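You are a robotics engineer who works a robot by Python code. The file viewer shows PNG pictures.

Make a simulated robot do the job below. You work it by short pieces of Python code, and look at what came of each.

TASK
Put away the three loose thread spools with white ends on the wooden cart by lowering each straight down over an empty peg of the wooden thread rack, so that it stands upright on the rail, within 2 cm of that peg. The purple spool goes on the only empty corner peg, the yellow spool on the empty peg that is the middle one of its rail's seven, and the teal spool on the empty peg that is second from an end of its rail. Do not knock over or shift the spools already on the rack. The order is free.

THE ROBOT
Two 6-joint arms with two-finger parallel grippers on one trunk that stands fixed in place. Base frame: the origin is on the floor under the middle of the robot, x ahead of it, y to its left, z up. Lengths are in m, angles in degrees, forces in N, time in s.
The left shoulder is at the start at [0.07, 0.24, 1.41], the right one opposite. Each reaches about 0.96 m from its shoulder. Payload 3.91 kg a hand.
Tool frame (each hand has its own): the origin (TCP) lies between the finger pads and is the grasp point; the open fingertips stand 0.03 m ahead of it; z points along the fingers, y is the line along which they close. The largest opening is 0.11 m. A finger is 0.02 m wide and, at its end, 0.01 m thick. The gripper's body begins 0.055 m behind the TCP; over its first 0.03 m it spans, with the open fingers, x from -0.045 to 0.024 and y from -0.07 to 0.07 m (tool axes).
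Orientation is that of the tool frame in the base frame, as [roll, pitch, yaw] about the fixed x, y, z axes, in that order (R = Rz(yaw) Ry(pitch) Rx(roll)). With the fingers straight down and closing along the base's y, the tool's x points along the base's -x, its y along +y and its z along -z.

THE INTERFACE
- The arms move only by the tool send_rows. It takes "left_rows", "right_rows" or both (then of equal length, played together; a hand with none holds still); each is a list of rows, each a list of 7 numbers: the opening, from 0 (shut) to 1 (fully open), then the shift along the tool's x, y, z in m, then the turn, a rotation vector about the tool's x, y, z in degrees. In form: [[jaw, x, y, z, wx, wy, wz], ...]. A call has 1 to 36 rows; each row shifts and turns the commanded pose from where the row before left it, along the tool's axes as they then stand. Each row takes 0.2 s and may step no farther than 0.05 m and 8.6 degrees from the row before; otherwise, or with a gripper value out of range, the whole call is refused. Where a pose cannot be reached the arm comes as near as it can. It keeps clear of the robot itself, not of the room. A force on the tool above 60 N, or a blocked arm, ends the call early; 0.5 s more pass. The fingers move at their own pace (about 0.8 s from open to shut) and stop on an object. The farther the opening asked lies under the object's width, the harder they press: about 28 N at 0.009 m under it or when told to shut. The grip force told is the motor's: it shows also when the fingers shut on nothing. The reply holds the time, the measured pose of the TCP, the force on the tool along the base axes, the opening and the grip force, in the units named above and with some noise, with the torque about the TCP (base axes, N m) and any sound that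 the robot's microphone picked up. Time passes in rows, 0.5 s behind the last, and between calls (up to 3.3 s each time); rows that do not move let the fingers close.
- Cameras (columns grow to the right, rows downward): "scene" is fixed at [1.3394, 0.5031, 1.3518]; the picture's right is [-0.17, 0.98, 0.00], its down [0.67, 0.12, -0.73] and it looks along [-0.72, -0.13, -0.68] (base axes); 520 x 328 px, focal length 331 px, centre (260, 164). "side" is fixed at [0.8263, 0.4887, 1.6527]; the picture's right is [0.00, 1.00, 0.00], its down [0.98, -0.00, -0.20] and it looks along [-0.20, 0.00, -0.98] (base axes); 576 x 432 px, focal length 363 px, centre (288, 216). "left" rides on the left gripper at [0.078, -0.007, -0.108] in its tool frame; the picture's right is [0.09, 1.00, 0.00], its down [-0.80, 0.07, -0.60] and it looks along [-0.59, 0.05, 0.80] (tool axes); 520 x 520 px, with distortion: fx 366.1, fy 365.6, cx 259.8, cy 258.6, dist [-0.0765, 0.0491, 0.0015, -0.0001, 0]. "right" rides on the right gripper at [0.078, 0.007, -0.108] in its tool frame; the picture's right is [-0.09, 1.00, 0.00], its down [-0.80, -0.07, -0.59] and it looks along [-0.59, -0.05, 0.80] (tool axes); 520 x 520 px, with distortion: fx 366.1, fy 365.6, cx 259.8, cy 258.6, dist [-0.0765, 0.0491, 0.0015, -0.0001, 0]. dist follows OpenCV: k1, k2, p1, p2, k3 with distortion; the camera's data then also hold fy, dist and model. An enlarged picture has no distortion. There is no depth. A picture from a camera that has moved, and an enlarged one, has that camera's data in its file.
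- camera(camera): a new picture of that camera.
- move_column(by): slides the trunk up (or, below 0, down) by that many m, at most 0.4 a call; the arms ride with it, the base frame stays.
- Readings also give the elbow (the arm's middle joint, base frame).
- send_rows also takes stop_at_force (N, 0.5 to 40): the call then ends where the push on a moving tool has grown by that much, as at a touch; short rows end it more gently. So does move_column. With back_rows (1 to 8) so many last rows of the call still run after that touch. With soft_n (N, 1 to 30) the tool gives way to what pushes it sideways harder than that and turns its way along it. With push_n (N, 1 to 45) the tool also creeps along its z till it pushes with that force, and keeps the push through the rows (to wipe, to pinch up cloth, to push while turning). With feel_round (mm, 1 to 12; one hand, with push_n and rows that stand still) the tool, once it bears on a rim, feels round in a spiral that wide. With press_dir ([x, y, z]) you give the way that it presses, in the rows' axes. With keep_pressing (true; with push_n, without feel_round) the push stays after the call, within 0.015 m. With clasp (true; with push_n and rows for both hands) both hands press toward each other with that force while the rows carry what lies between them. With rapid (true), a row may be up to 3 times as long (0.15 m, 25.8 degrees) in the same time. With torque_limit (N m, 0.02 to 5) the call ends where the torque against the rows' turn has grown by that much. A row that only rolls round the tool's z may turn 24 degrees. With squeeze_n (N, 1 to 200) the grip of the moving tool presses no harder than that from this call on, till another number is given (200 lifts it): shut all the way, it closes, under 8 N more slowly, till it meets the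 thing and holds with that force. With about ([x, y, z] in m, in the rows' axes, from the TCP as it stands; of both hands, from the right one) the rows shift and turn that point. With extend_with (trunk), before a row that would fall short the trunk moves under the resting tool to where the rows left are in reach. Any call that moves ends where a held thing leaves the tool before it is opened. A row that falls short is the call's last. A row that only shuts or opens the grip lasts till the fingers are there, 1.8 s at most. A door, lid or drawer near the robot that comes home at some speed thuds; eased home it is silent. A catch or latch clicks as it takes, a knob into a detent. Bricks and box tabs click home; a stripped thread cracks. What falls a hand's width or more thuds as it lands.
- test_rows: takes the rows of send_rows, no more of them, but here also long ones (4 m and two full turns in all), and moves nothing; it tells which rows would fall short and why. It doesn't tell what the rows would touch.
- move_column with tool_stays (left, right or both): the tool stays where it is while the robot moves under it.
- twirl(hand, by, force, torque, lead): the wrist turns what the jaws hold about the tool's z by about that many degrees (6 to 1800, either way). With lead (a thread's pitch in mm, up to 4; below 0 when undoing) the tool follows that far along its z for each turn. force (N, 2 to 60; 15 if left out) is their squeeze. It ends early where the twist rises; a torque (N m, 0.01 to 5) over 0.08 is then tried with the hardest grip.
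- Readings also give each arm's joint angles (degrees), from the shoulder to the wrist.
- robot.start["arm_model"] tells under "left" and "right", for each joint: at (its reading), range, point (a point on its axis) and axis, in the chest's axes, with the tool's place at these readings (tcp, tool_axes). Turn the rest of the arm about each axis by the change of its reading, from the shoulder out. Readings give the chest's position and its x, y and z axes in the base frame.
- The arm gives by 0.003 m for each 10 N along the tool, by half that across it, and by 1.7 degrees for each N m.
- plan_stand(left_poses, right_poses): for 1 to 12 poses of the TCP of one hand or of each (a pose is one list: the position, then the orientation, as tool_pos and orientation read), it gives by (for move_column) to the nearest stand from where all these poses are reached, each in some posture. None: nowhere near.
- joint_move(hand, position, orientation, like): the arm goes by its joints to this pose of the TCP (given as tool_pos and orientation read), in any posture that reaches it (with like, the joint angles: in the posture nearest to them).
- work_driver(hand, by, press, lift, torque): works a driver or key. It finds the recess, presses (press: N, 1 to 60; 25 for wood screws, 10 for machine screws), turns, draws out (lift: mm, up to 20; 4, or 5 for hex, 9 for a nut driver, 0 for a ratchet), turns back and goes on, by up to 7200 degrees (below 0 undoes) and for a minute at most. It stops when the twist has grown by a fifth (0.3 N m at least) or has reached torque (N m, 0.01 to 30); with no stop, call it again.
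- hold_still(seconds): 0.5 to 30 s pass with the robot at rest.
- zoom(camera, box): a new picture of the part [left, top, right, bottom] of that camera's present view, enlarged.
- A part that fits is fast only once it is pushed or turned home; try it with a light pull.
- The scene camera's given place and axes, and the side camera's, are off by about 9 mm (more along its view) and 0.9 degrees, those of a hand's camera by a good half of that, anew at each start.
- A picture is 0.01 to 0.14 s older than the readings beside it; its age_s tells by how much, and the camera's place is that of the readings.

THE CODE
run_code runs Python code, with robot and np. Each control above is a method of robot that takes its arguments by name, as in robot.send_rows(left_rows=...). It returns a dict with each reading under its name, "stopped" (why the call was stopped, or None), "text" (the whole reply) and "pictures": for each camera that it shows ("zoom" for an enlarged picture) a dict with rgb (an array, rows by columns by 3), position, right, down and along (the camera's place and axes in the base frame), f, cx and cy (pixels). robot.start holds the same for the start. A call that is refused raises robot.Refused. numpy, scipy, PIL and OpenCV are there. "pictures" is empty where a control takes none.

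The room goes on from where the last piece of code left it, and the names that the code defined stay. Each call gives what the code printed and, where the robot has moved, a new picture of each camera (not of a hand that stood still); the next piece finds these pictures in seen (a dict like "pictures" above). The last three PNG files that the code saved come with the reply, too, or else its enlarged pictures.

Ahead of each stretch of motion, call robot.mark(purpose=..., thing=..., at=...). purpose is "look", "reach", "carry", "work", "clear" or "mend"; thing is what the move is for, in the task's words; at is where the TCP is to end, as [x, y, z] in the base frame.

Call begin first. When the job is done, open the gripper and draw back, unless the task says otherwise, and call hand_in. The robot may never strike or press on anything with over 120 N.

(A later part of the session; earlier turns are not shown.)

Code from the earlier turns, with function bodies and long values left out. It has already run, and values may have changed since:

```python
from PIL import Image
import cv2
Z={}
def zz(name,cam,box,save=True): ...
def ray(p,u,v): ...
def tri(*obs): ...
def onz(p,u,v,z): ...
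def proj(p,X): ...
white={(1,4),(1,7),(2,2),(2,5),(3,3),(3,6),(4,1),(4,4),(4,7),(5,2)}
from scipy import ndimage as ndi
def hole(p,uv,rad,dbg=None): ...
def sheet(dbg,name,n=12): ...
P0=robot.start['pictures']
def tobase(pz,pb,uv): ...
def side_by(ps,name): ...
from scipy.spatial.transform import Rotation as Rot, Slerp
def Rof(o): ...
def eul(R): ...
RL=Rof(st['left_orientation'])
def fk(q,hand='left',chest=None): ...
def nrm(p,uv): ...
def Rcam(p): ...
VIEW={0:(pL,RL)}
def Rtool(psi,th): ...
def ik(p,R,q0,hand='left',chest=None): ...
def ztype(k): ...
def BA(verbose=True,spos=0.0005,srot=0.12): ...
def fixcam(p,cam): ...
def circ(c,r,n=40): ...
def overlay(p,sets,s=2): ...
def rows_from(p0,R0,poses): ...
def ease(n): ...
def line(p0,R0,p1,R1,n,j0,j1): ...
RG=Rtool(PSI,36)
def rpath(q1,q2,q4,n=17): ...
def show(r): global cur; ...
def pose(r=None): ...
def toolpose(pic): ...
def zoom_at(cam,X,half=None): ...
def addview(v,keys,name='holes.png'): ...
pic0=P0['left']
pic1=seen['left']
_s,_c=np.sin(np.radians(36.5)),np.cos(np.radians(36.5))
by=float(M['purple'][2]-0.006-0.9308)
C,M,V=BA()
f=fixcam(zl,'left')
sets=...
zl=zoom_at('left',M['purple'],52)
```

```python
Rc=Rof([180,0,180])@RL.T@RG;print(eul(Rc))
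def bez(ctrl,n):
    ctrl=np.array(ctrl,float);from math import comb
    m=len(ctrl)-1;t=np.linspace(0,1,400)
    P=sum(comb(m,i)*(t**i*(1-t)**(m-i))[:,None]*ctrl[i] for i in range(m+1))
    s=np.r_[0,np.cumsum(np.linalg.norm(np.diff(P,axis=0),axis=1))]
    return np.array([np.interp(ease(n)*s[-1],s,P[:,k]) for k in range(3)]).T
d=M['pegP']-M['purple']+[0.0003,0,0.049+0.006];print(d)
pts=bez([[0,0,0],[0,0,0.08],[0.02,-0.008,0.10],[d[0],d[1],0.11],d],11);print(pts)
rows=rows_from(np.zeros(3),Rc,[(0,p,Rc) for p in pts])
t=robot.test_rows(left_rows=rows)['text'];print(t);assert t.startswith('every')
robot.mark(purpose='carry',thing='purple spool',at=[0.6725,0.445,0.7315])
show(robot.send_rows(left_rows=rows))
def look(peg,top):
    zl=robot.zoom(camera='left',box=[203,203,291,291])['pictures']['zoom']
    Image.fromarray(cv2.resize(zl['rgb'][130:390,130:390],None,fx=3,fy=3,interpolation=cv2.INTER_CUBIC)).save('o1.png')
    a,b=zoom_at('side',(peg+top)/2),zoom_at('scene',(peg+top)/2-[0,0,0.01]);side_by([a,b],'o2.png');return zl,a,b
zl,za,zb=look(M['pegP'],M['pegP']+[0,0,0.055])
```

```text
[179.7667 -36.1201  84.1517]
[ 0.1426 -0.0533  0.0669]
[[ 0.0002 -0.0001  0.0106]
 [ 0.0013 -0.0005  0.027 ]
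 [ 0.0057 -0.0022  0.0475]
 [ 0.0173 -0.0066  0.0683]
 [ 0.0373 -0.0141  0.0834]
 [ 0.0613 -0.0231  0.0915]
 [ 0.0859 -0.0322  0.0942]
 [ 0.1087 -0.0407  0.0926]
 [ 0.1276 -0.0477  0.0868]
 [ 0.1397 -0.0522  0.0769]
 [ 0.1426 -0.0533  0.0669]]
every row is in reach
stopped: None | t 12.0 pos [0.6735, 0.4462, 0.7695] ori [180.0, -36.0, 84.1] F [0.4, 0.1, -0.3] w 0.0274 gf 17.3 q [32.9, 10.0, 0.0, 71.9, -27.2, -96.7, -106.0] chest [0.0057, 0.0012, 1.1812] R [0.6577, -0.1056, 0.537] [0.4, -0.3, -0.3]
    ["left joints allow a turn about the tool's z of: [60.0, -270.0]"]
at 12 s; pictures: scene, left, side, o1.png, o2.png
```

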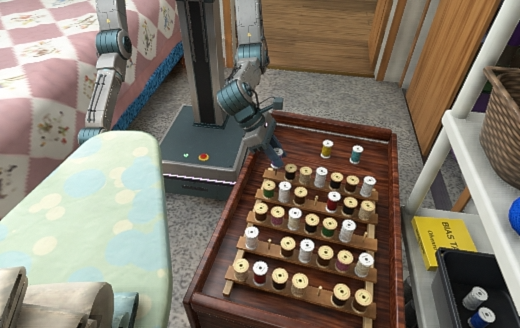

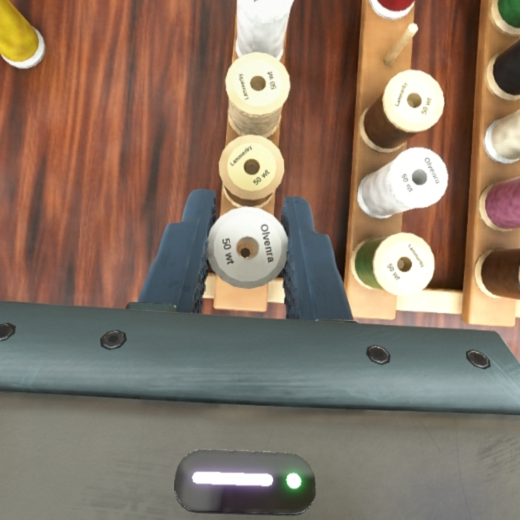

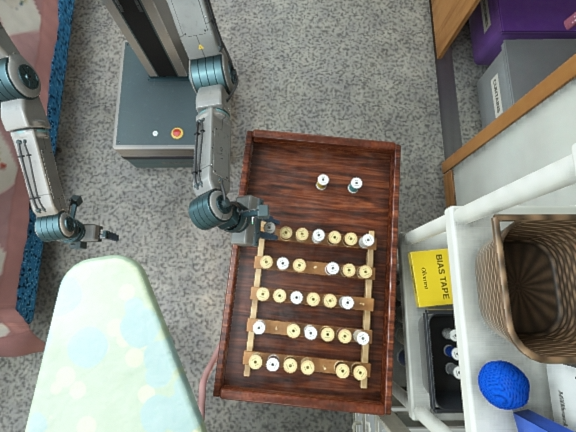

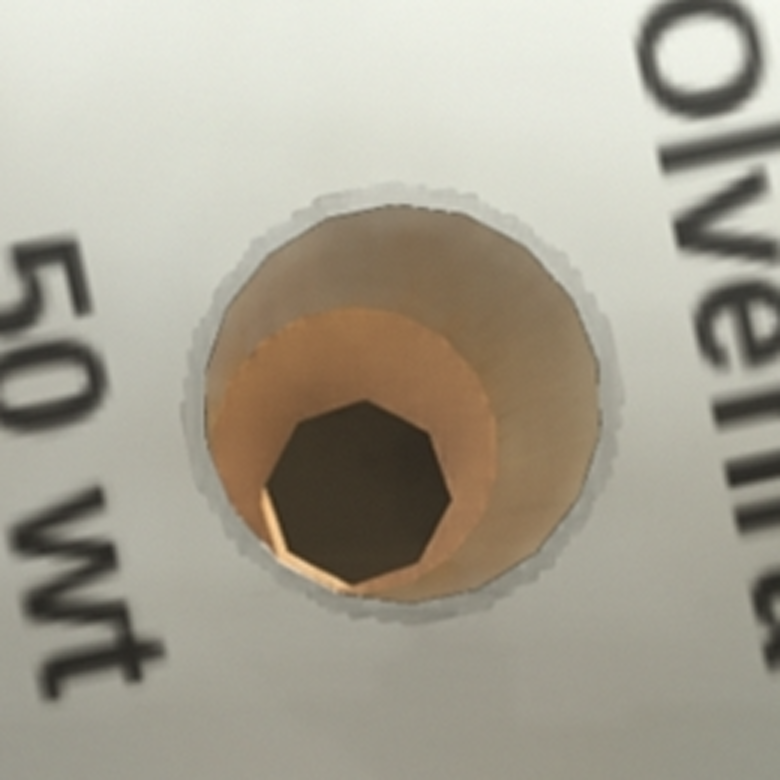

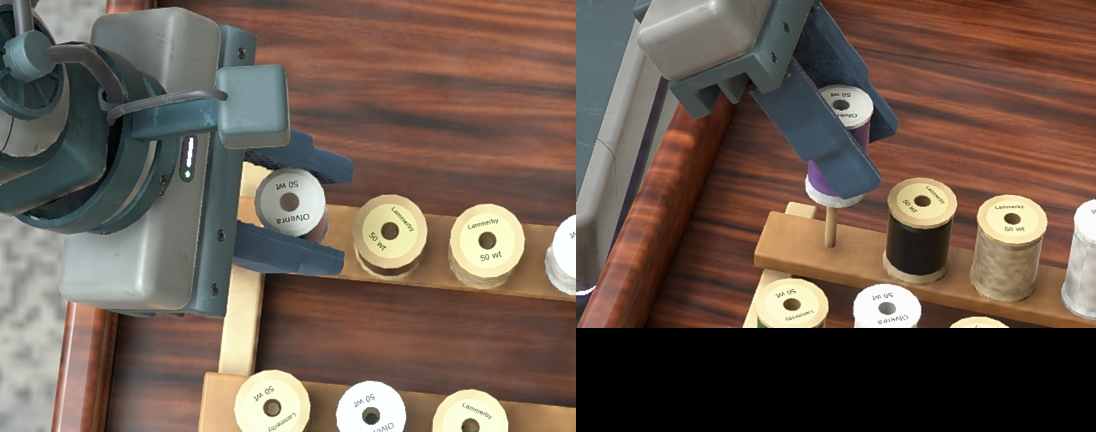

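```python
def top_tri(za,zb,guess):
    o=[]
    for z,c in ((za,'side'),(zb,'scene')):
        f=fixcam(z,c);uv=proj(f,guess);h=hole(z,uv,0.0038*z['f']/((guess-f['position'])@f['along']));o.append((f,*h[0]))
    return tri(*o)
T,e=top_tri(za,zb,M['pegP']+[0,0.001,0.055]);print('top',T,e,'peg-top',M['pegP']-T)
f=fixcam(zl,'left');sc_=0.184/(3*zl['f'])
corr=(f['right']*10.3+f['down']*36)*sc_;corr[2]=0;print(corr)
ZW=M[(1,4)][2];drop=T[2]-ZW;print('drop',drop)
addview(3,[(1,2),(1,3),(2,1),(2,2),(2,3)])
def lower(corr,drop,gap,Rc,extra=0.0005):
    zs=[0.001,gap-0.003];z=zs[-1];end=drop+extra
    while z<end-1e-6:
        stp=0.002 if z<gap+0.002 else (0.005 if z<end-0.0075 else 0.0012)
        z=min(end,z+stp);zs.append(z)
    return rows_from(np.zeros(3),Rc,[(0,corr-[0,0,z],Rc) for z in zs])
assert 0.036<drop<0.041
rows=lower(corr,drop,T[2]-0.049-M['pegP'][2],Rc);print(len(rows))
show(robot.send_rows(left_rows=rows,stop_at_force=4))
zl,za,zb=look(M['pegP'],M['pegP']+[0,0,0.016])
print(top_tri(za,zb,np.r_[M['pegP'][:2],T[2]+cur['left_tool_pos'][2]-0.7695]),ZW)
```

```text
top [0.6725 0.4474 0.7747] [0.0001, 0.0001] peg-top [ 0.0001 -0.0008 -0.0547]
[ 0.0003 -0.001   0.    ]
drop 0.038884029206135096
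(1, 2) [ 1.6  -0.32] 1.13
(1, 3) [ 1.59 -0.36] 1.12
(2, 1) [ 1.84 -0.15] 1.05
(2, 2) [ 1.69 -0.35] 1.1
(2, 3) [ 1.6  -0.33] 1.1
[0.6739 0.4457 0.7703] [0. 0. 0.] [-179.9317  -36.0367   84.1412]
15
stopped: None | t 15.2 pos [0.6723, 0.4431, 0.7297] ori [-179.9, -36.0, 84.1] F [0.5, 0.4, 0.4] w 0.0274 gf 16.9 q [31.9, 9.4, 0.0, 67.4, -27.4, -92.1, -103.2] chest [0.0055, 0.0009, 1.1812] R [0.6577, -0.1056, 0.5371] [0.6, 0.8, -1.3]
    ["left joints allow a turn about the tool's z of: [70.0, -270.0]"]
(array([0.6724, 0.4456, 0.7365]), [0.0, 0.0]) 0.7358376337264768
at 15 s; pictures: scene, left, side, holes.png, o1.png, o2.png
```

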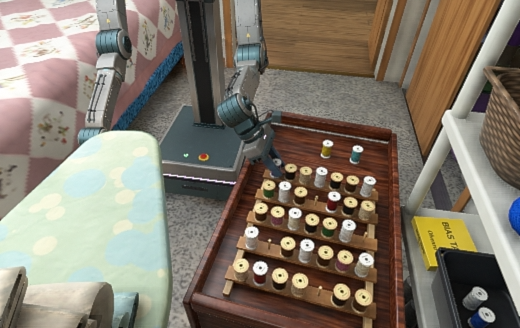

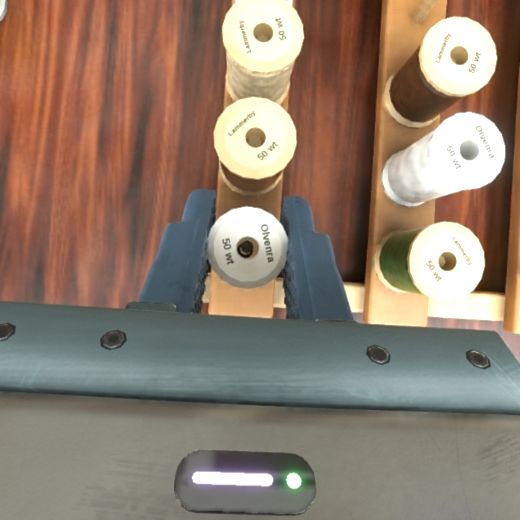

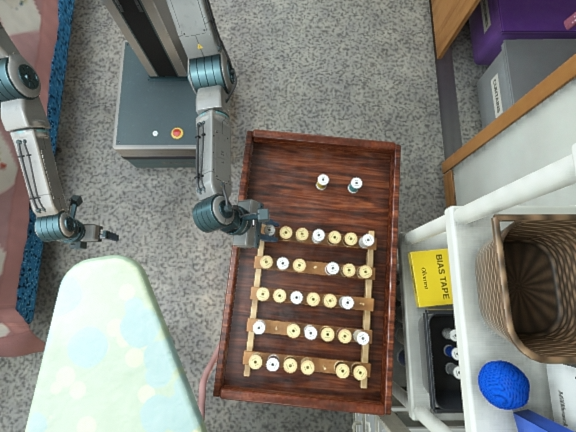

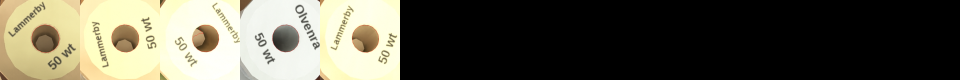

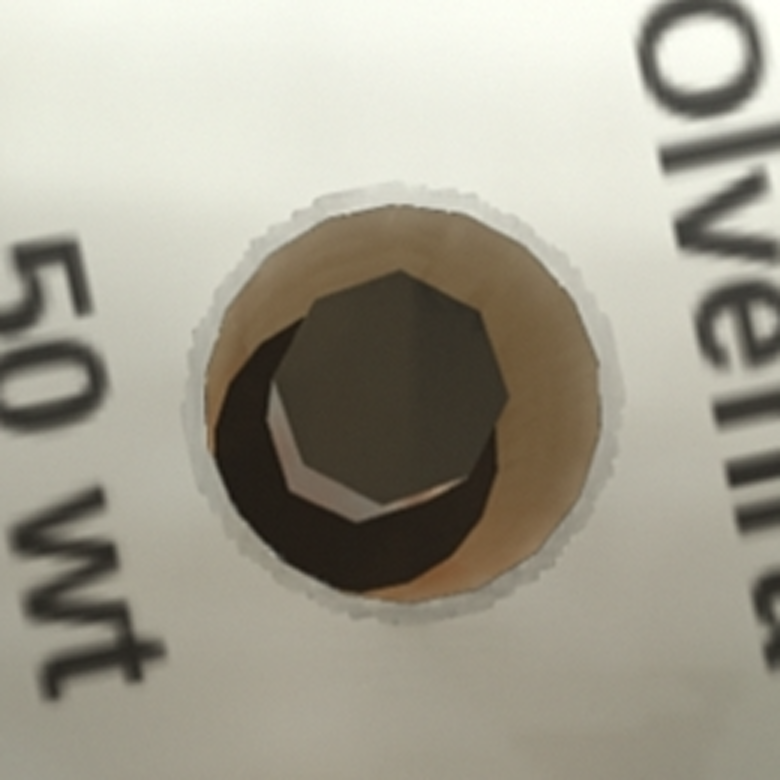

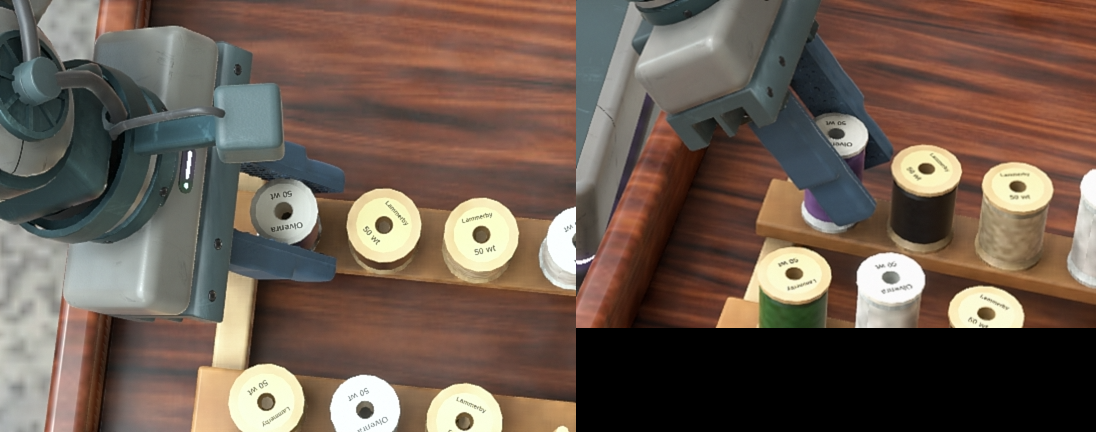

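```python
Tp=np.array([0.6724,0.4456,0.7365])
robot.mark(purpose='clear',thing='purple spool',at=[0.6723,0.444,0.73])
J=0.45
show(robot.send_rows(left_rows=rows_from(np.zeros(3),Rc,[(0,np.array([0,0.0004,-0.0007]),Rc),(J,np.array([0,0.0004,-0.0007]),Rc)])))
assert cur['left_gripper_width']>0.042
d=M['yellow']-(Tp+[0,0.0004,-0.0007])+[0,0.001,0.082];print(d)
pts=bez([[0,0,0],[0,0,0.06],[0,0,0.085],[d[0]*0.8,d[1]*0.8,0.085],d],11);print(pts)
rows=rows_from(np.zeros(3),Rc,[(J,p,Rc) for p in pts])
t=robot.test_rows(left_rows=rows)['text'];print(t);assert t.startswith('every')
robot.mark(purpose='reach',thing='yellow spool',at=[0.530,0.589,0.703])
show(robot.send_rows(left_rows=rows))
z=zoom_at('left',M['yellow'],48);f=fixcam(z,'left');dep=(M['yellow']-f['position'])@f['along']
h=hole(z,proj(f,M['yellow']),0.0039*z['f']/dep);print('spool - tcp',onz(f,*h[0],M['yellow'][2])-toolpose(z)[0])
side_by([zoom_at('side',Tp),zoom_at('scene',Tp-[0,0,0.02])],'o2.png')
```

```text
stopped: None | t 16.2 pos [0.6734, 0.4438, 0.73] ori [-179.9, -36.0, 84.1] F [-0.3, 0.2, -0.7] w 0.0497 gf 0.1 q [32.0, 9.4, 0.0, 67.1, -27.4, -91.9, -103.1] chest [0.0055, 0.001, 1.1811] R [0.6577, -0.1056, 0.5371] [-0.3, -1.0, 0.1]
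    ["left joints allow a turn about the tool's z of: [70.0, -270.0]"]
[-0.1421  0.1445  0.0542]
[[-0.0001  0.0001  0.0119]
 [-0.0012  0.0013  0.0305]
 [-0.0082  0.0084  0.0518]
 [-0.0244  0.0248  0.0665]
 [-0.0447  0.0455  0.0733]
 [-0.0661  0.0672  0.0754]
 [-0.087   0.0884  0.0745]
 [-0.1062  0.1079  0.0713]
 [-0.1225  0.1246  0.0663]
 [-0.1349  0.1371  0.0602]
 [-0.1421  0.1445  0.0542]]
every row is in reach
stopped: None | t 18.9 pos [0.5296, 0.588, 0.7847] ori [-180.0, -35.9, 84.1] F [-0.1, -1.0, -0.5] w 0.0497 gf 0.1 q [13.2, 35.1, 0.0, 93.1, -1.1, -100.2, -102.5] chest [0.0028, 0.0015, 1.181] R [0.6576, -0.1054, 0.5372] [0.2, -0.2, -0.1]
    ["left joints allow a turn about the tool's z of: [70.0, -270.0]"]
spool - tcp [-0.002   0.0023 -0.0762]
at 19 s; pictures: scene, left, side, o2.png
```

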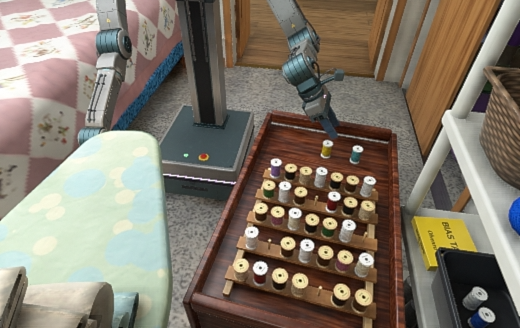

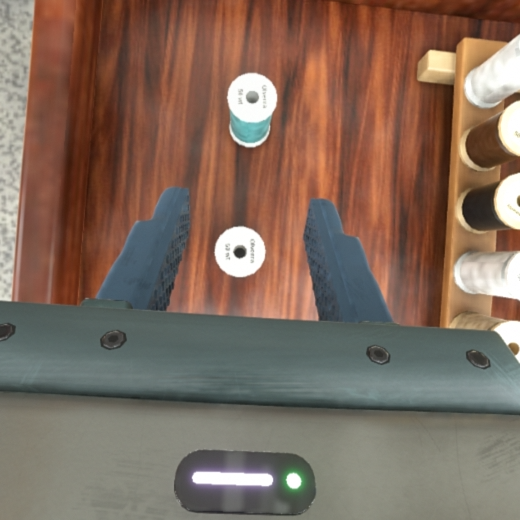

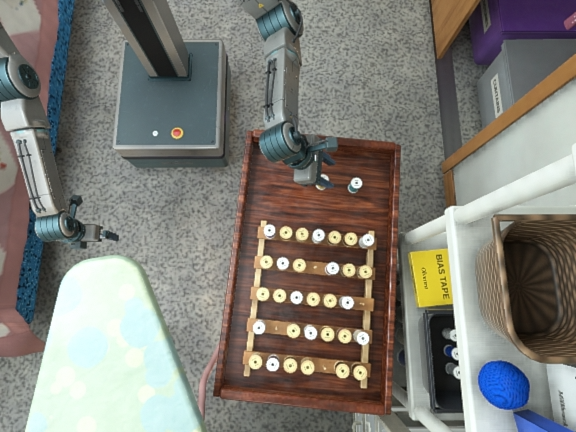

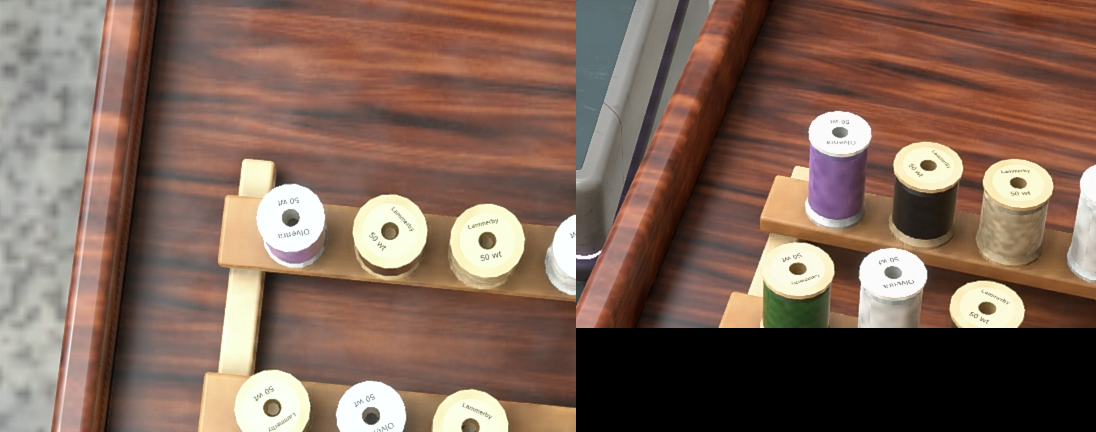

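```python
addview(4,['yellow','teal'])
def inhand(z,uv,depth):
    n=nrm(z,uv);return C['T'][0]+C['T'][1]@np.r_[n,1]*depth
def topdisc(z,uv0,dep):
    """hole centre and depth from the hole radius"""
    h=hole(z,uv0,0.002*z['f']/dep);return h
ref=inhand(Z['P_grip'],(517.5/2,514.5/2),0.029*1819.4/409);print('purple as held',ref)
show(robot.move_column(by=-0.082))
z=robot.zoom(camera='left',box=[187,187,307,307])['pictures']['zoom'];f=fixcam(z,'left')
def disc(z,uv):
    g=z['rgb'].astype(float);m=(g.min(2)>0.55*g.max(2))&(g[:,:,0]>0.9*g[:,:,2])&(g.mean(2)>85)
    m=ndi.binary_fill_holes(ndi.binary_opening(m,iterations=2));lab,n=ndi.label(m);mm=lab==lab[int(uv[1]),int(uv[0])]
    cy,cx=ndi.center_of_mass(mm);im=z['rgb'].copy();im[mm^ndi.binary_erosion(mm)]=(255,0,0);Image.fromarray(im).save('disc.png')
    return np.array([cx+.5,cy+.5]),np.sqrt(mm.sum()/np.pi/0.9745)
c,r_=disc(z,proj(f,M['yellow']));q=inhand(z,c,0.0145*z['f']/r_);print('yellow in tool',q,'world',Rc@q)
if abs(q[1]-ref[1])<0.004 and np.linalg.norm(q-ref)<0.006:
    show(robot.send_rows(left_rows=[[0.35,0,float(q[1]-ref[1]),0,0,0,0],[0,0,0,0,0,0,0]],squeeze_n=20))
    za,zb=zoom_at('side',M['yellow']),zoom_at('scene',M['yellow']);side_by([za,zb],'o2.png')
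    T0,e=top_tri(za,zb,M['yellow']);print(T0,e,M['yellow'])
```

```text
yellow [-0.12  0.2 ] 1.11
teal [-0.09  0.54] 1.11
[0.5322 0.587  0.7843] [0. 0. 0.] [-179.9949  -36.0161   84.1435]
purple as held [ 0.0039 -0.     -0.0015]
stopped: None | t 20.5 pos [0.5322, 0.5877, 0.7019] ori [180.0, -36.0, 84.1] F [0.6, 0.1, -0.2] w 0.0497 gf 0.0 q [13.2, 35.0, 0.0, 93.1, -1.1, -100.3, -102.6] chest [0.0034, 0.0018, 1.0994] R [0.6573, -0.1054, 0.455] [0.4, -0.2, 0.8]
yellow in tool [ 0.0046 -0.0011 -0.0028] world [-0.0009  0.0022  0.005 ]
stopped: None | t 22.1 pos [0.5308, 0.5869, 0.7033] ori [179.6, -35.9, 84.3] F [0.1, -1.0, 1.5] w 0.0283 gf 18.2 q [12.9, 35.4, 0.0, 93.5, -0.6, -100.0, -102.1] chest [0.0035, 0.0016, 1.0995] R [0.6574, -0.1055, 0.4546] [1.1, -0.4, -0.6]
    ["left joints allow a turn about the tool's z of: [70.0, -270.0]"]
[0.5303 0.5894 0.7084] [0.0001, 0.0001] [0.5303 0.5895 0.708 ]
at 22 s; pictures: scene, right, left, side, holes.png, disc.png, o2.png
```

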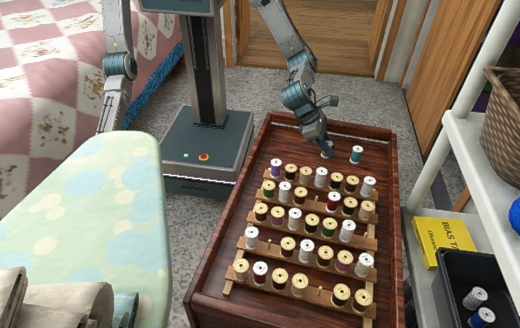

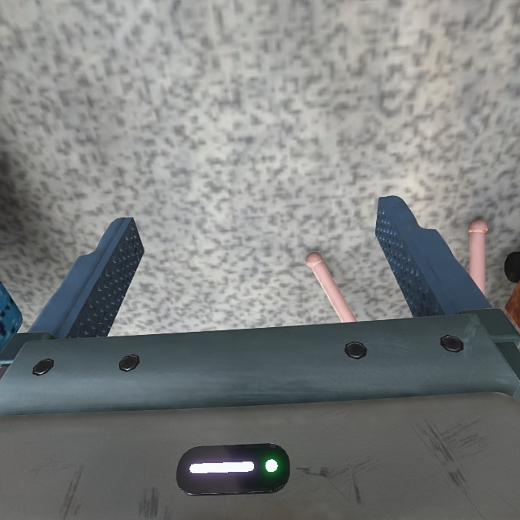

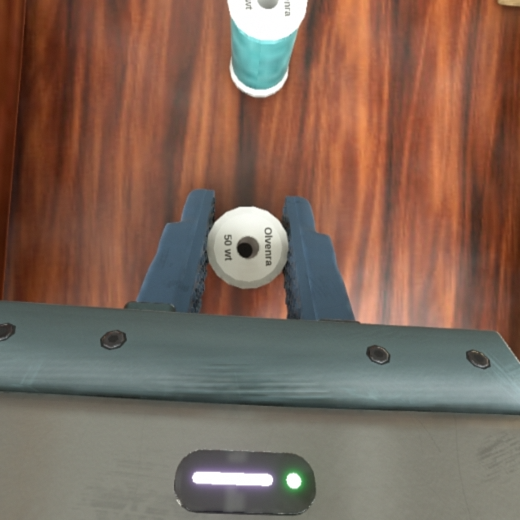

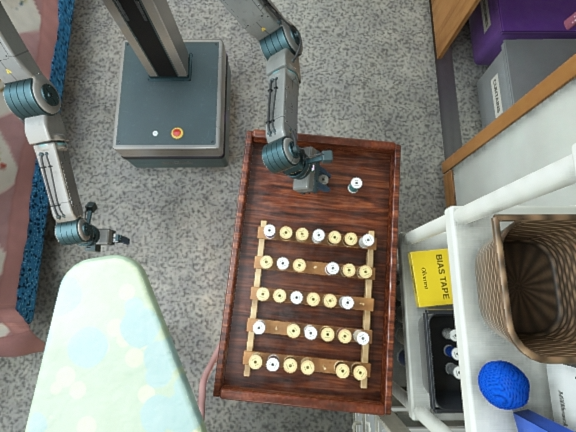

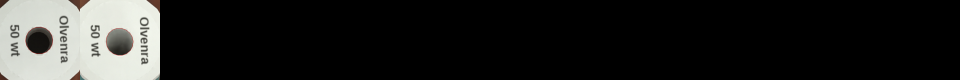

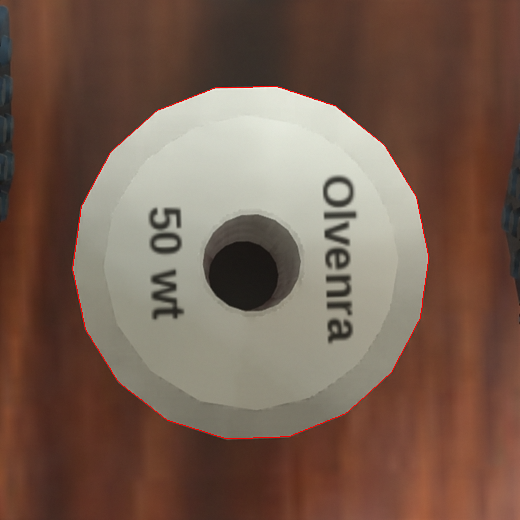

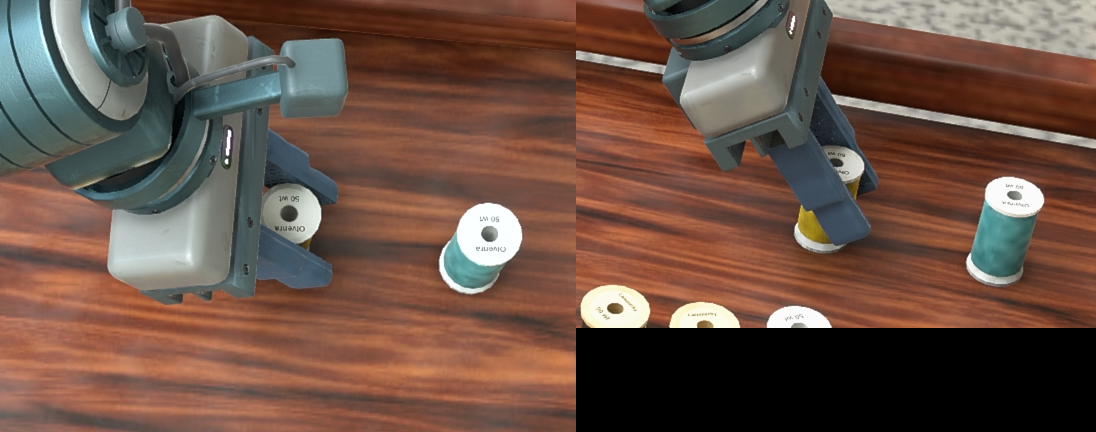

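```python
d=M['pegY']-M['yellow']+[0,0,0.049+0.0075];print(d)
pts=bez([[0,0,0],[0,0,0.10],[0.02,0,0.13],[d[0],d[1],0.125],[d[0],d[1],0.125],d],14);print(pts)
rows=rows_from(np.zeros(3),Rc,[(0,p,Rc) for p in pts])
t=robot.test_rows(left_rows=rows+rows_from(np.zeros(3),Rc,[(0,np.array([0,0,-0.042]),Rc)]))['text'];print(t);assert t.startswith('every')
robot.mark(purpose='carry',thing='yellow spool',at=[0.765,0.561,0.731])
show(robot.send_rows(left_rows=rows))
zl,za,zb=look(M['pegY'],M['pegY']+[0,0,0.055])
try:
    T,e=top_tri(za,zb,M['pegY']+[0,0.0,0.056]);print('top',T,e,'peg-top',M['pegY']-T)
except Exception as ex: print(ex)
```

```text
[ 0.2347 -0.0261  0.0684]
[[ 0.0001 -0.      0.0117]
 [ 0.0012 -0.0001  0.0291]
 [ 0.0055 -0.0004  0.051 ]
 [ 0.0172 -0.0015  0.0742]
 [ 0.0388 -0.0037  0.0932]
 [ 0.0669 -0.0067  0.1058]
 [ 0.0977 -0.0101  0.1134]
 [ 0.1292 -0.0137  0.1175]
 [ 0.1599 -0.0172  0.1186]
 [ 0.1887 -0.0206  0.1168]
 [ 0.2139 -0.0236  0.1108]
 [ 0.2307 -0.0256  0.097 ]
 [ 0.2345 -0.026   0.0801]
 [ 0.2347 -0.0261  0.0684]]
every row is in reach
stopped: None | t 25.4 pos [0.7652, 0.5624, 0.7704] ori [179.8, -36.2, 84.1] F [-0.5, -0.3, -0.1] w 0.0283 gf 19.1 q [55.1, 17.7, 0.0, 42.5, -23.9, -85.9, -110.4] chest [0.0041, 0.0005, 1.0987] R [0.6565, -0.1062, 0.4552] [0.2, 0.7, -1.0]
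    ["left joints allow a turn about the tool's z of: [60.0, -280.0]"]
top [0.7654 0.564  0.7747] [0.0, 0.0] peg-top [-0.0004 -0.0006 -0.0547]
at 25 s; pictures: scene, left, side, o1.png, o2.png
```

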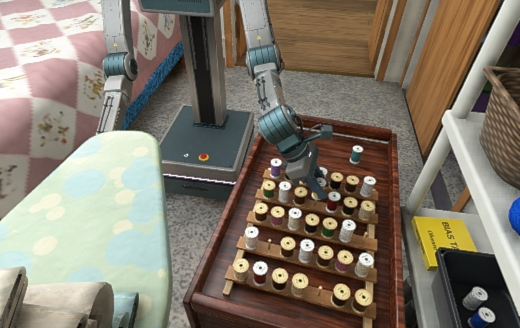

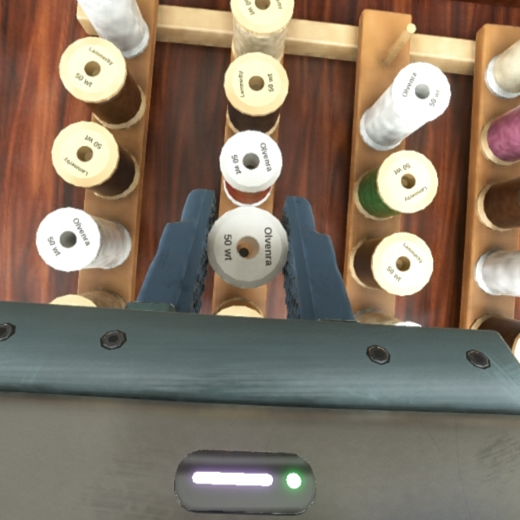

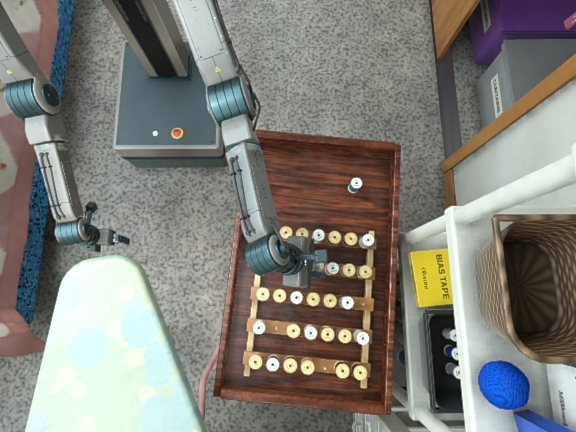

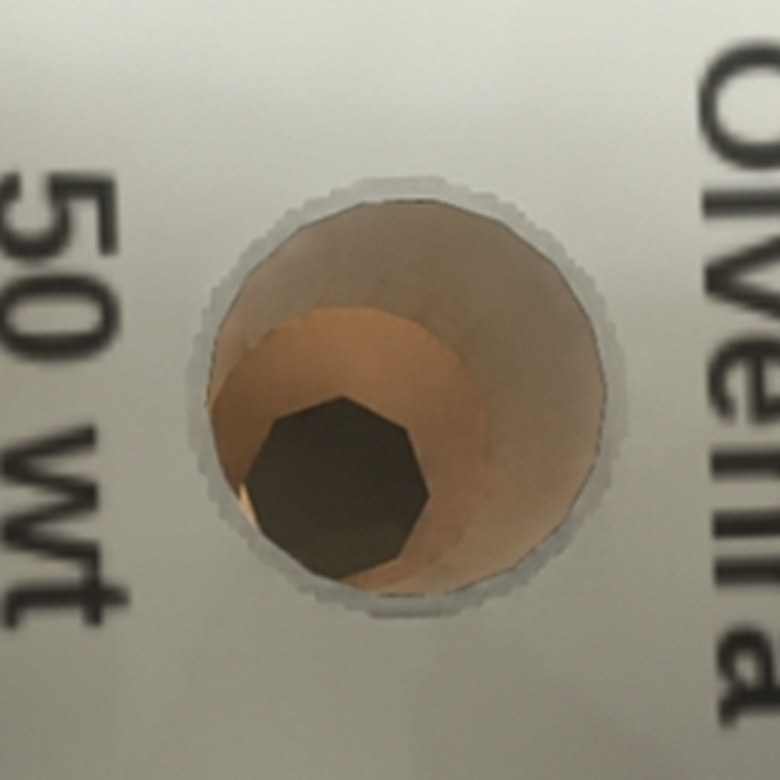

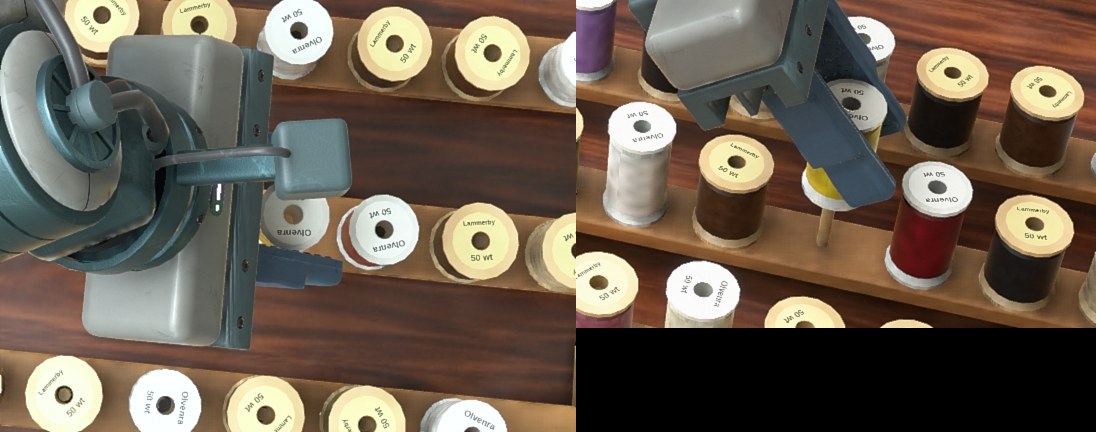

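```python
addview(5,[(1,4),(1,5),(1,6),(2,5),(2,6),(3,4),(3,5),(3,6)])
drop=T[2]-ZW
rows=lower(np.array([-0.0002,-0.0006,0]),drop,T[2]-0.049-M['pegY'][2],Rc,extra=0.001)
show(robot.send_rows(left_rows=rows,stop_at_force=4))
zl,za,zb=look(M['pegY'],M['pegY']+[0,0,0.016])
try:
    Ty=top_tri(za,zb,np.r_[M['pegY'][:2],T[2]+cur['left_tool_pos'][2]-0.7704]);print(Ty,ZW)
except Exception as ex: print(ex)
```

```text
(1, 4) [ 2.57 -0.87] 1.13
(1, 5) [ 2.58 -0.7 ] 1.13
(1, 6) [ 2.62 -0.59] 1.13
(2, 5) [ 2.33 -0.65] 1.11
(2, 6) [ 2.37 -0.49] 1.12
(3, 4) [ 2.08 -0.63] 1.1
(3, 5) [ 2.12 -0.5 ] 1.1
(3, 6) [ 2.19 -0.39] 1.09
[0.7675 0.5626 0.77  ] [0. 0. 0.] [179.9048 -36.184   84.101 ]
stopped: None | t 29.1 pos [0.7653, 0.5629, 0.7305] ori [180.0, -36.2, 84.1] F [0.1, 0.7, 0.5] w 0.0283 gf 18.4 q [54.6, 17.2, 0.0, 37.3, -24.4, -81.0, -107.6] chest [0.004, 0.0004, 1.0987] R [0.6566, -0.1062, 0.4553] [0.1, -0.3, 0.9]
    ["left joints allow a turn about the tool's z of: [60.0, -280.0]"]
(array([0.7649, 0.5639, 0.7361]), [0.0, 0.0]) 0.7358376337264768
at 29 s; pictures: scene, left, side, holes.png, o1.png, o2.png
```

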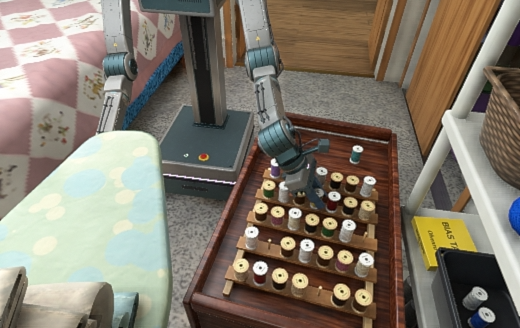

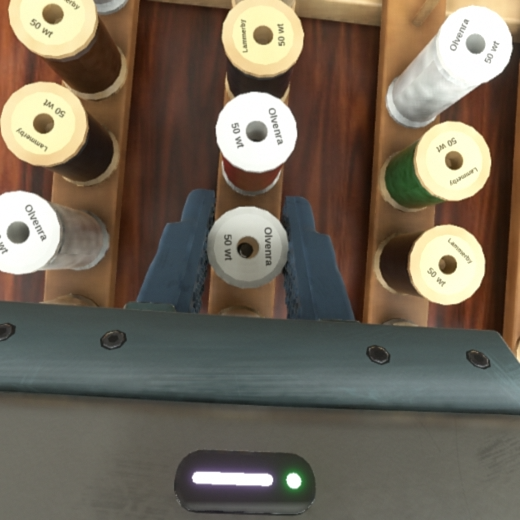

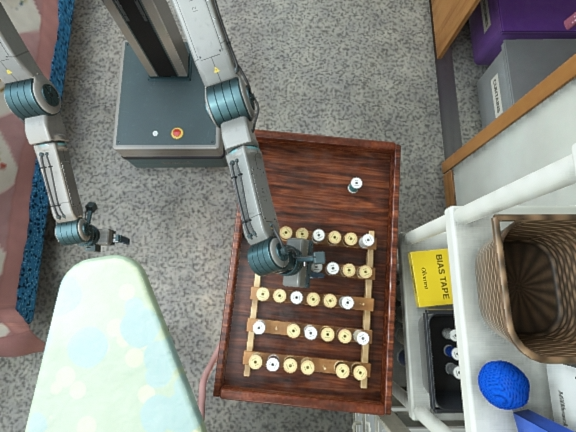

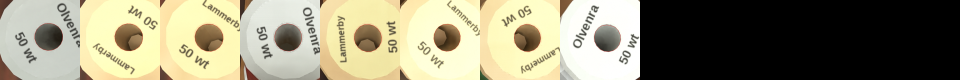

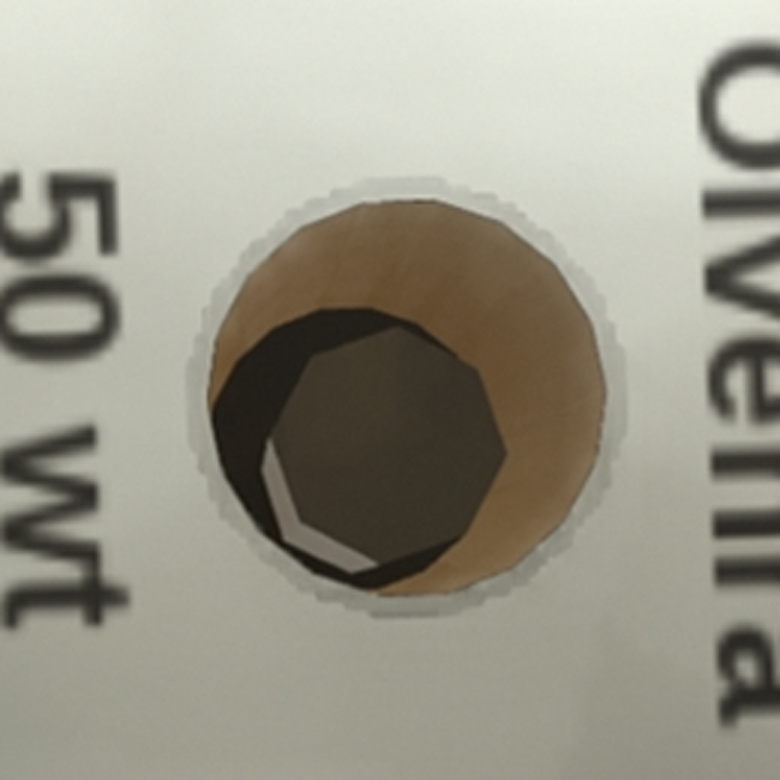

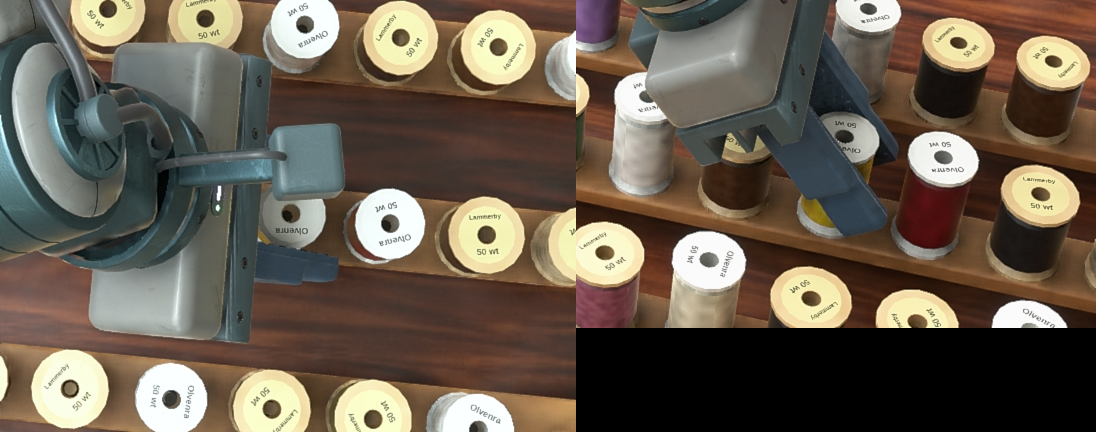

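```python
Mold=M;Cold=C
C,M,V=BA(spos=0.001,srot=0.12)
ZW=M[(1,4)][2]
def boxpts(x,y,z,h=0.002):
    g=np.stack(np.meshgrid(*[np.linspace(a,b,max(2,int(abs(b-a)/h)+1)) for a,b in (x,y,z)],indexing='ij'),-1)
    m=np.ones(g.shape[:3],bool);m[1:-1,1:-1,1:-1]=False;return g[m]
def handpts(w0,w1):
    F=[boxpts((-.0105,.0105),(s*w0/2,s*(w1/2+.0105)),(0,.03)) for s in (1,-1)]+[boxpts((-.0105,.0105),(s*w0/2,s*(w1/2+.015)),(-.055,.004)) for s in (1,-1)]
    return np.vstack(F),boxpts((-.045,.024),(-.07,.07),(-.09,-.055),0.004)
FP,BP=handpts(0.028,0.040)
obst=[(M[k],0.0147 if k in white else 0.0163) for k in M if isinstance(k,tuple) and k[0]>=3 and k[1]<=4]
def clear(P):
    out=[]
    for c,r in obst:
        dr=np.linalg.norm(P[:,:2]-c[:2],axis=1)-r;dz=P[:,2]-c[2]
        out.append((np.hypot(np.maximum(dr,0),np.maximum(dz,0))+np.minimum(np.maximum(dr,dz),0)).min())
    return min(out)
top=np.r_[M['pegT'][:2],ZW];SH=np.array([0.0702,0.2375,0.97])
res=[]
for psi in (35,40,45,50,55):
  for th in (36,39,42,45,48):
    for s in (0.008,0.012,0.016):
      for zc in (0.002,0,-0.002,-0.004):
        R=Rtool(psi,th);p=top+[0,0,zc]-s*R[:,2]
        reach=np.linalg.norm(p-0.19*R[:,2]-SH+[0,0,0.04])
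        if reach>0.763: continue
        res.append((psi,th,s,zc,reach,clear(p+FP@R.T)*1000,clear(p+BP@R.T)*1000,(0.01/np.sin(np.radians(th))-zc)*1000))
res=np.array(res);ok=res[(res[:,5]>4)&(res[:,6]>6)];print(ok[np.argsort(-ok[:,7])][:25])
```

```text
rms obs 0.12012669438544107 max 0.5596068279974803 fix [ 0.7 -0.   0.7  0.2 -0.2 -0.5 -0.5 -0.1  0.6  0.2 -0.5 -0.1  0.3 -0.2
 -0.9 -0.4  0.8 -0.9 -0.4 -0.5 -0.9 -0.4]
side [-0.0017 -0.0001 -0.004 ] [ 0.25  0.27 -0.33]
scene [0.0021 0.0014 0.0054] [ 0.66  0.04 -0.66]
hand [-0.0012  0.0037 -0.0004] [-0.32  0.61 -0.25]
z [0.7355 0.7256 0.7076 0.7196]
dv [[ 0.05  0.33 -0.14 -0.01  0.    0.  ]
 [ 1.21  0.81  0.72  0.01 -0.03 -0.06]
 [-0.36 -1.25 -0.05  0.   -0.    0.  ]
 [-0.82 -0.27 -0.46  0.02  0.01 -0.02]
 [ 0.53  0.45  0.46  0.02 -0.01 -0.  ]
 [-1.36 -0.53  0.19 -0.    0.01  0.06]]
purple [0.5307 0.4999 0.7076]
yellow [0.5307 0.5897 0.7076]
teal [0.5405 0.6797 0.7076]
pegP [0.6733 0.4466 0.7196]
pegY [0.7659 0.5636 0.7196]
pegT [0.9162 0.4636 0.7196]
[[45.     42.      0.016   0.002   0.7605  4.1943 34.5743 12.9448]
 [50.     45.      0.016   0.002   0.7625  5.214  30.3067 12.1421]
 [50.     48.      0.016   0.002   0.7575  4.4734 25.9887 11.4563]]
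at 29 s; pictures: none, as the robot has not moved
```

```python
RT=Rtool(46.5,42.5)
p=top+[0,0,0.002]-0.016*RT[:,2];print('final tcp',p,clear(p+FP@RT.T))
tcp_now=np.r_[M['pegY'][:2]+[-0.0001,0.0005],ZW+0.0003]-Rc@np.array([0.0044,0,-0.0025])
gT=M['teal']+[0,0,0.002]-0.016*RT[:,2]
d=gT+[0,0,0.12]-tcp_now;print(tcp_now,gT,d)
n=14
pts=bez([[0,0,0],[0,0,0.07],[0,0,0.11],[d[0]*0.7,d[1]*0.7,0.11],d],n)
sl=Slerp([0,1],Rot.from_matrix([Rc,RT]));fr=np.r_[0,0,0,ease(n-3)]
print(np.c_[pts,fr])
rows=rows_from(np.zeros(3),Rc,[(J,p_,sl(min(1,s)).as_matrix()) for p_,s in zip(pts,fr)])
t=robot.test_rows(left_rows=rows)['text'];print(t);assert t.startswith('every')
ps_=robot.plan_stand(left_poses=[[*map(float,x),*map(float,eul(RT))] for x in (gT,p+[0,0,0.065],p)]);print(ps_['text'])
assert ps_.get('by') is not None
robot.mark(purpose='clear',thing='yellow spool',at=[0.765,0.562,0.731])
show(robot.send_rows(left_rows=[[J,0,0,0,0,0,0]]))
assert cur['left_gripper_width']>0.042
robot.mark(purpose='reach',thing='teal spool',at=[*map(float,gT)])
show(robot.send_rows(left_rows=rows));Rc=RT;print(eul(RT))
z=zoom_at('left',M['teal'],48);f=fixcam(z,'left');dep=(M['teal']-f['position'])@f['along']
h=hole(z,proj(f,M['teal']),0.0039*z['f']/dep);print('spool - tcp',onz(f,*h[0],M['teal'][2])-toolpose(z)[0],'want',M['teal']-gT)
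side_by([zoom_at('side',M['pegY']),zoom_at('scene',M['pegY'])],'o2.png')
```

```text
final tcp [0.9088 0.4557 0.7493] 0.0046703916279563044
[0.7656 0.562  0.7312] [0.5331 0.6719 0.7214] [-0.2325  0.1099  0.1102]
[[-0.      0.      0.0111  0.    ]
 [-0.0007  0.0003  0.0276  0.    ]
 [-0.0044  0.0021  0.0482  0.    ]
 [-0.0159  0.0075  0.0692  0.047 ]
 [-0.0362  0.0171  0.085   0.1203]
 [-0.061   0.0289  0.095   0.2141]
 [-0.0877  0.0415  0.1013  0.3226]
 [-0.1148  0.0543  0.1053  0.4399]
 [-0.1412  0.0668  0.1077  0.5601]
 [-0.1661  0.0785  0.1091  0.6774]
 [-0.1884  0.0891  0.1098  0.7859]
 [-0.2075  0.0981  0.1101  0.8797]
 [-0.2225  0.1052  0.1102  0.953 ]
 [-0.2325  0.1099  0.1102  1.    ]]
every row is in reach
by: None
Traceback (most recent call last):
  File "code26", line 13, in <module>
    assert ps_.get('by') is not None
           ^^^^^^^^^^^^^^^^^^^^^^^^^
AssertionError
at 29 s; pictures: scene, side
```

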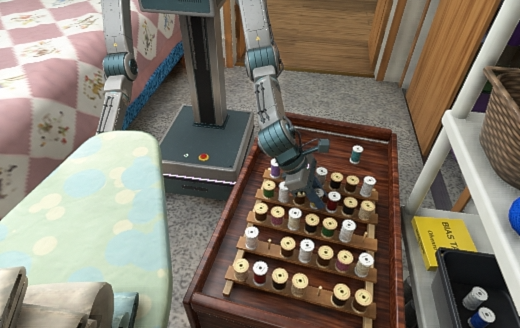

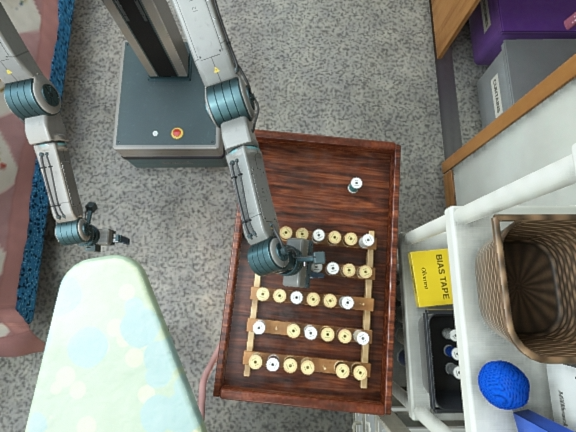

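```python
for nm,x in (('pick',gT),('hov',p+[0,0,0.065]),('put',p)):
    print(nm,robot.plan_stand(left_poses=[[*map(float,x),*map(float,eul(RT))]])['text'])
    print('   +0.12',robot.plan_stand(left_poses=[[*map(float,x+[0,0,0.12]),*map(float,eul(RT))]])['text'])
way=[gT+[0,0,0.12],gT+[0,0,0.22],p+[0,0,0.19],p+[0,0,0.16],p+[0,0,0.14],p+[0,0,0.12]]
tr=rows_from(tcp_now,Rc,[(J,tcp_now+[0,0,0.06],Rc)]+[(J,w,RT) for w in way])
print(robot.test_rows(left_rows=tr)['text'])
q=np.array(cur['left_joint angles'])
for w in way:
    q,e=ik(w,RT,q,chest=np.array(cur['chest position']));print(q.round(0),round(e,1))
```

```text
pick by: 0.0
   +0.12 by: 0.0
hov by: None
   +0.12 by: None
put by: None
   +0.12 by: None
every row is in reach
[  -1.   72.    0.  101.   35.  -70. -117.] 0.0
[   1.   85.    0.  104.   48.  -72. -114.] 0.0
[  77.   10.    0.   24.  -24.  -68. -140.] 0.0
[  75.   10.    0.   23.  -25.  -65. -138.] 0.0
[  75.   10.    0.   21.  -25.  -63. -137.] 0.0
[  74.   10.    0.   19.  -26.  -60. -136.] 0.0
at 29 s; pictures: scene, side
```

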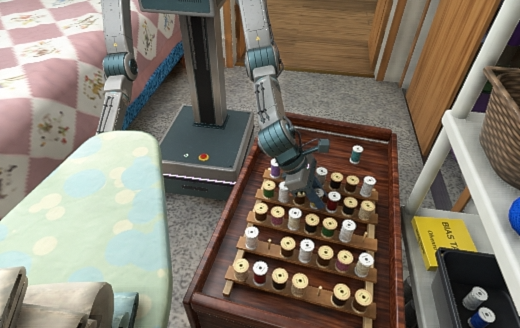

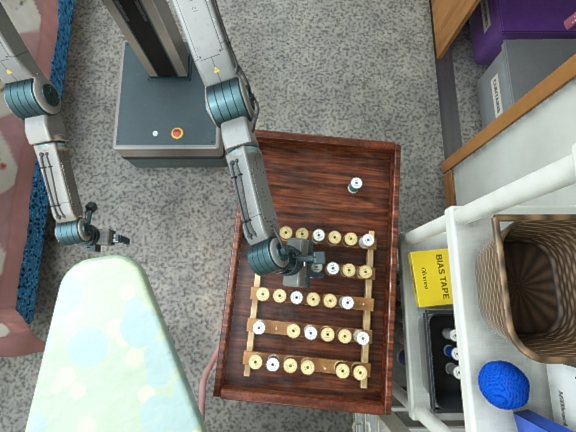

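```python
pT=p.copy()
robot.mark(purpose='clear',thing='yellow spool',at=[0.765,0.562,0.731])
show(robot.send_rows(left_rows=[[J,0,0,0,0,0,0]]))
assert cur['left_gripper_width']>0.042
robot.mark(purpose='reach',thing='teal spool',at=[*map(float,gT)])
show(robot.send_rows(left_rows=rows));Rc=RT;print(eul(RT))
z=zoom_at('left',M['teal'],48);f=fixcam(z,'left');dep=(M['teal']-f['position'])@f['along']
h=hole(z,proj(f,M['teal']),0.0039*z['f']/dep);print('spool - tcp',onz(f,*h[0],M['teal'][2])-toolpose(z)[0],'want',M['teal']-gT)
side_by([zoom_at('side',M['pegY']),zoom_at('scene',M['pegY'])],'o2.png')
```

```text
stopped: None | t 29.9 pos [0.7654, 0.5627, 0.73] ori [180.0, -36.1, 84.2] F [-0.4, -0.2, 0.6] w 0.049 gf 0.1 q [54.6, 17.2, 0.0, 37.2, -24.4, -80.9, -107.6] chest [0.0041, 0.0004, 1.0987] R [0.6566, -0.1062, 0.4552] [0.4, 0.4, 0.6]
    ["left joints allow a turn about the tool's z of: [60.0, -280.0]"]
stopped: None | t 33.9 pos [0.533, 0.6725, 0.8405] ori [-179.8, -42.4, 46.6] F [0.1, 0.0, -0.8] w 0.049 gf 0.1 q [-1.6, 72.7, 0.0, 102.3, 35.1, -71.0, -115.7] chest [0.0022, 0.0036, 1.0986] R [0.6564, -0.1062, 0.4554] [0.1, 0.4, 0.2]
    ["left joints allow a turn about the tool's z of: [50.0, -280.0]"]
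[180.  -42.5  46.5]
spool - tcp [ 0.0074  0.0081 -0.1339] want [ 0.0074  0.0078 -0.0138]
at 34 s; pictures: scene, left, side, o2.png
```

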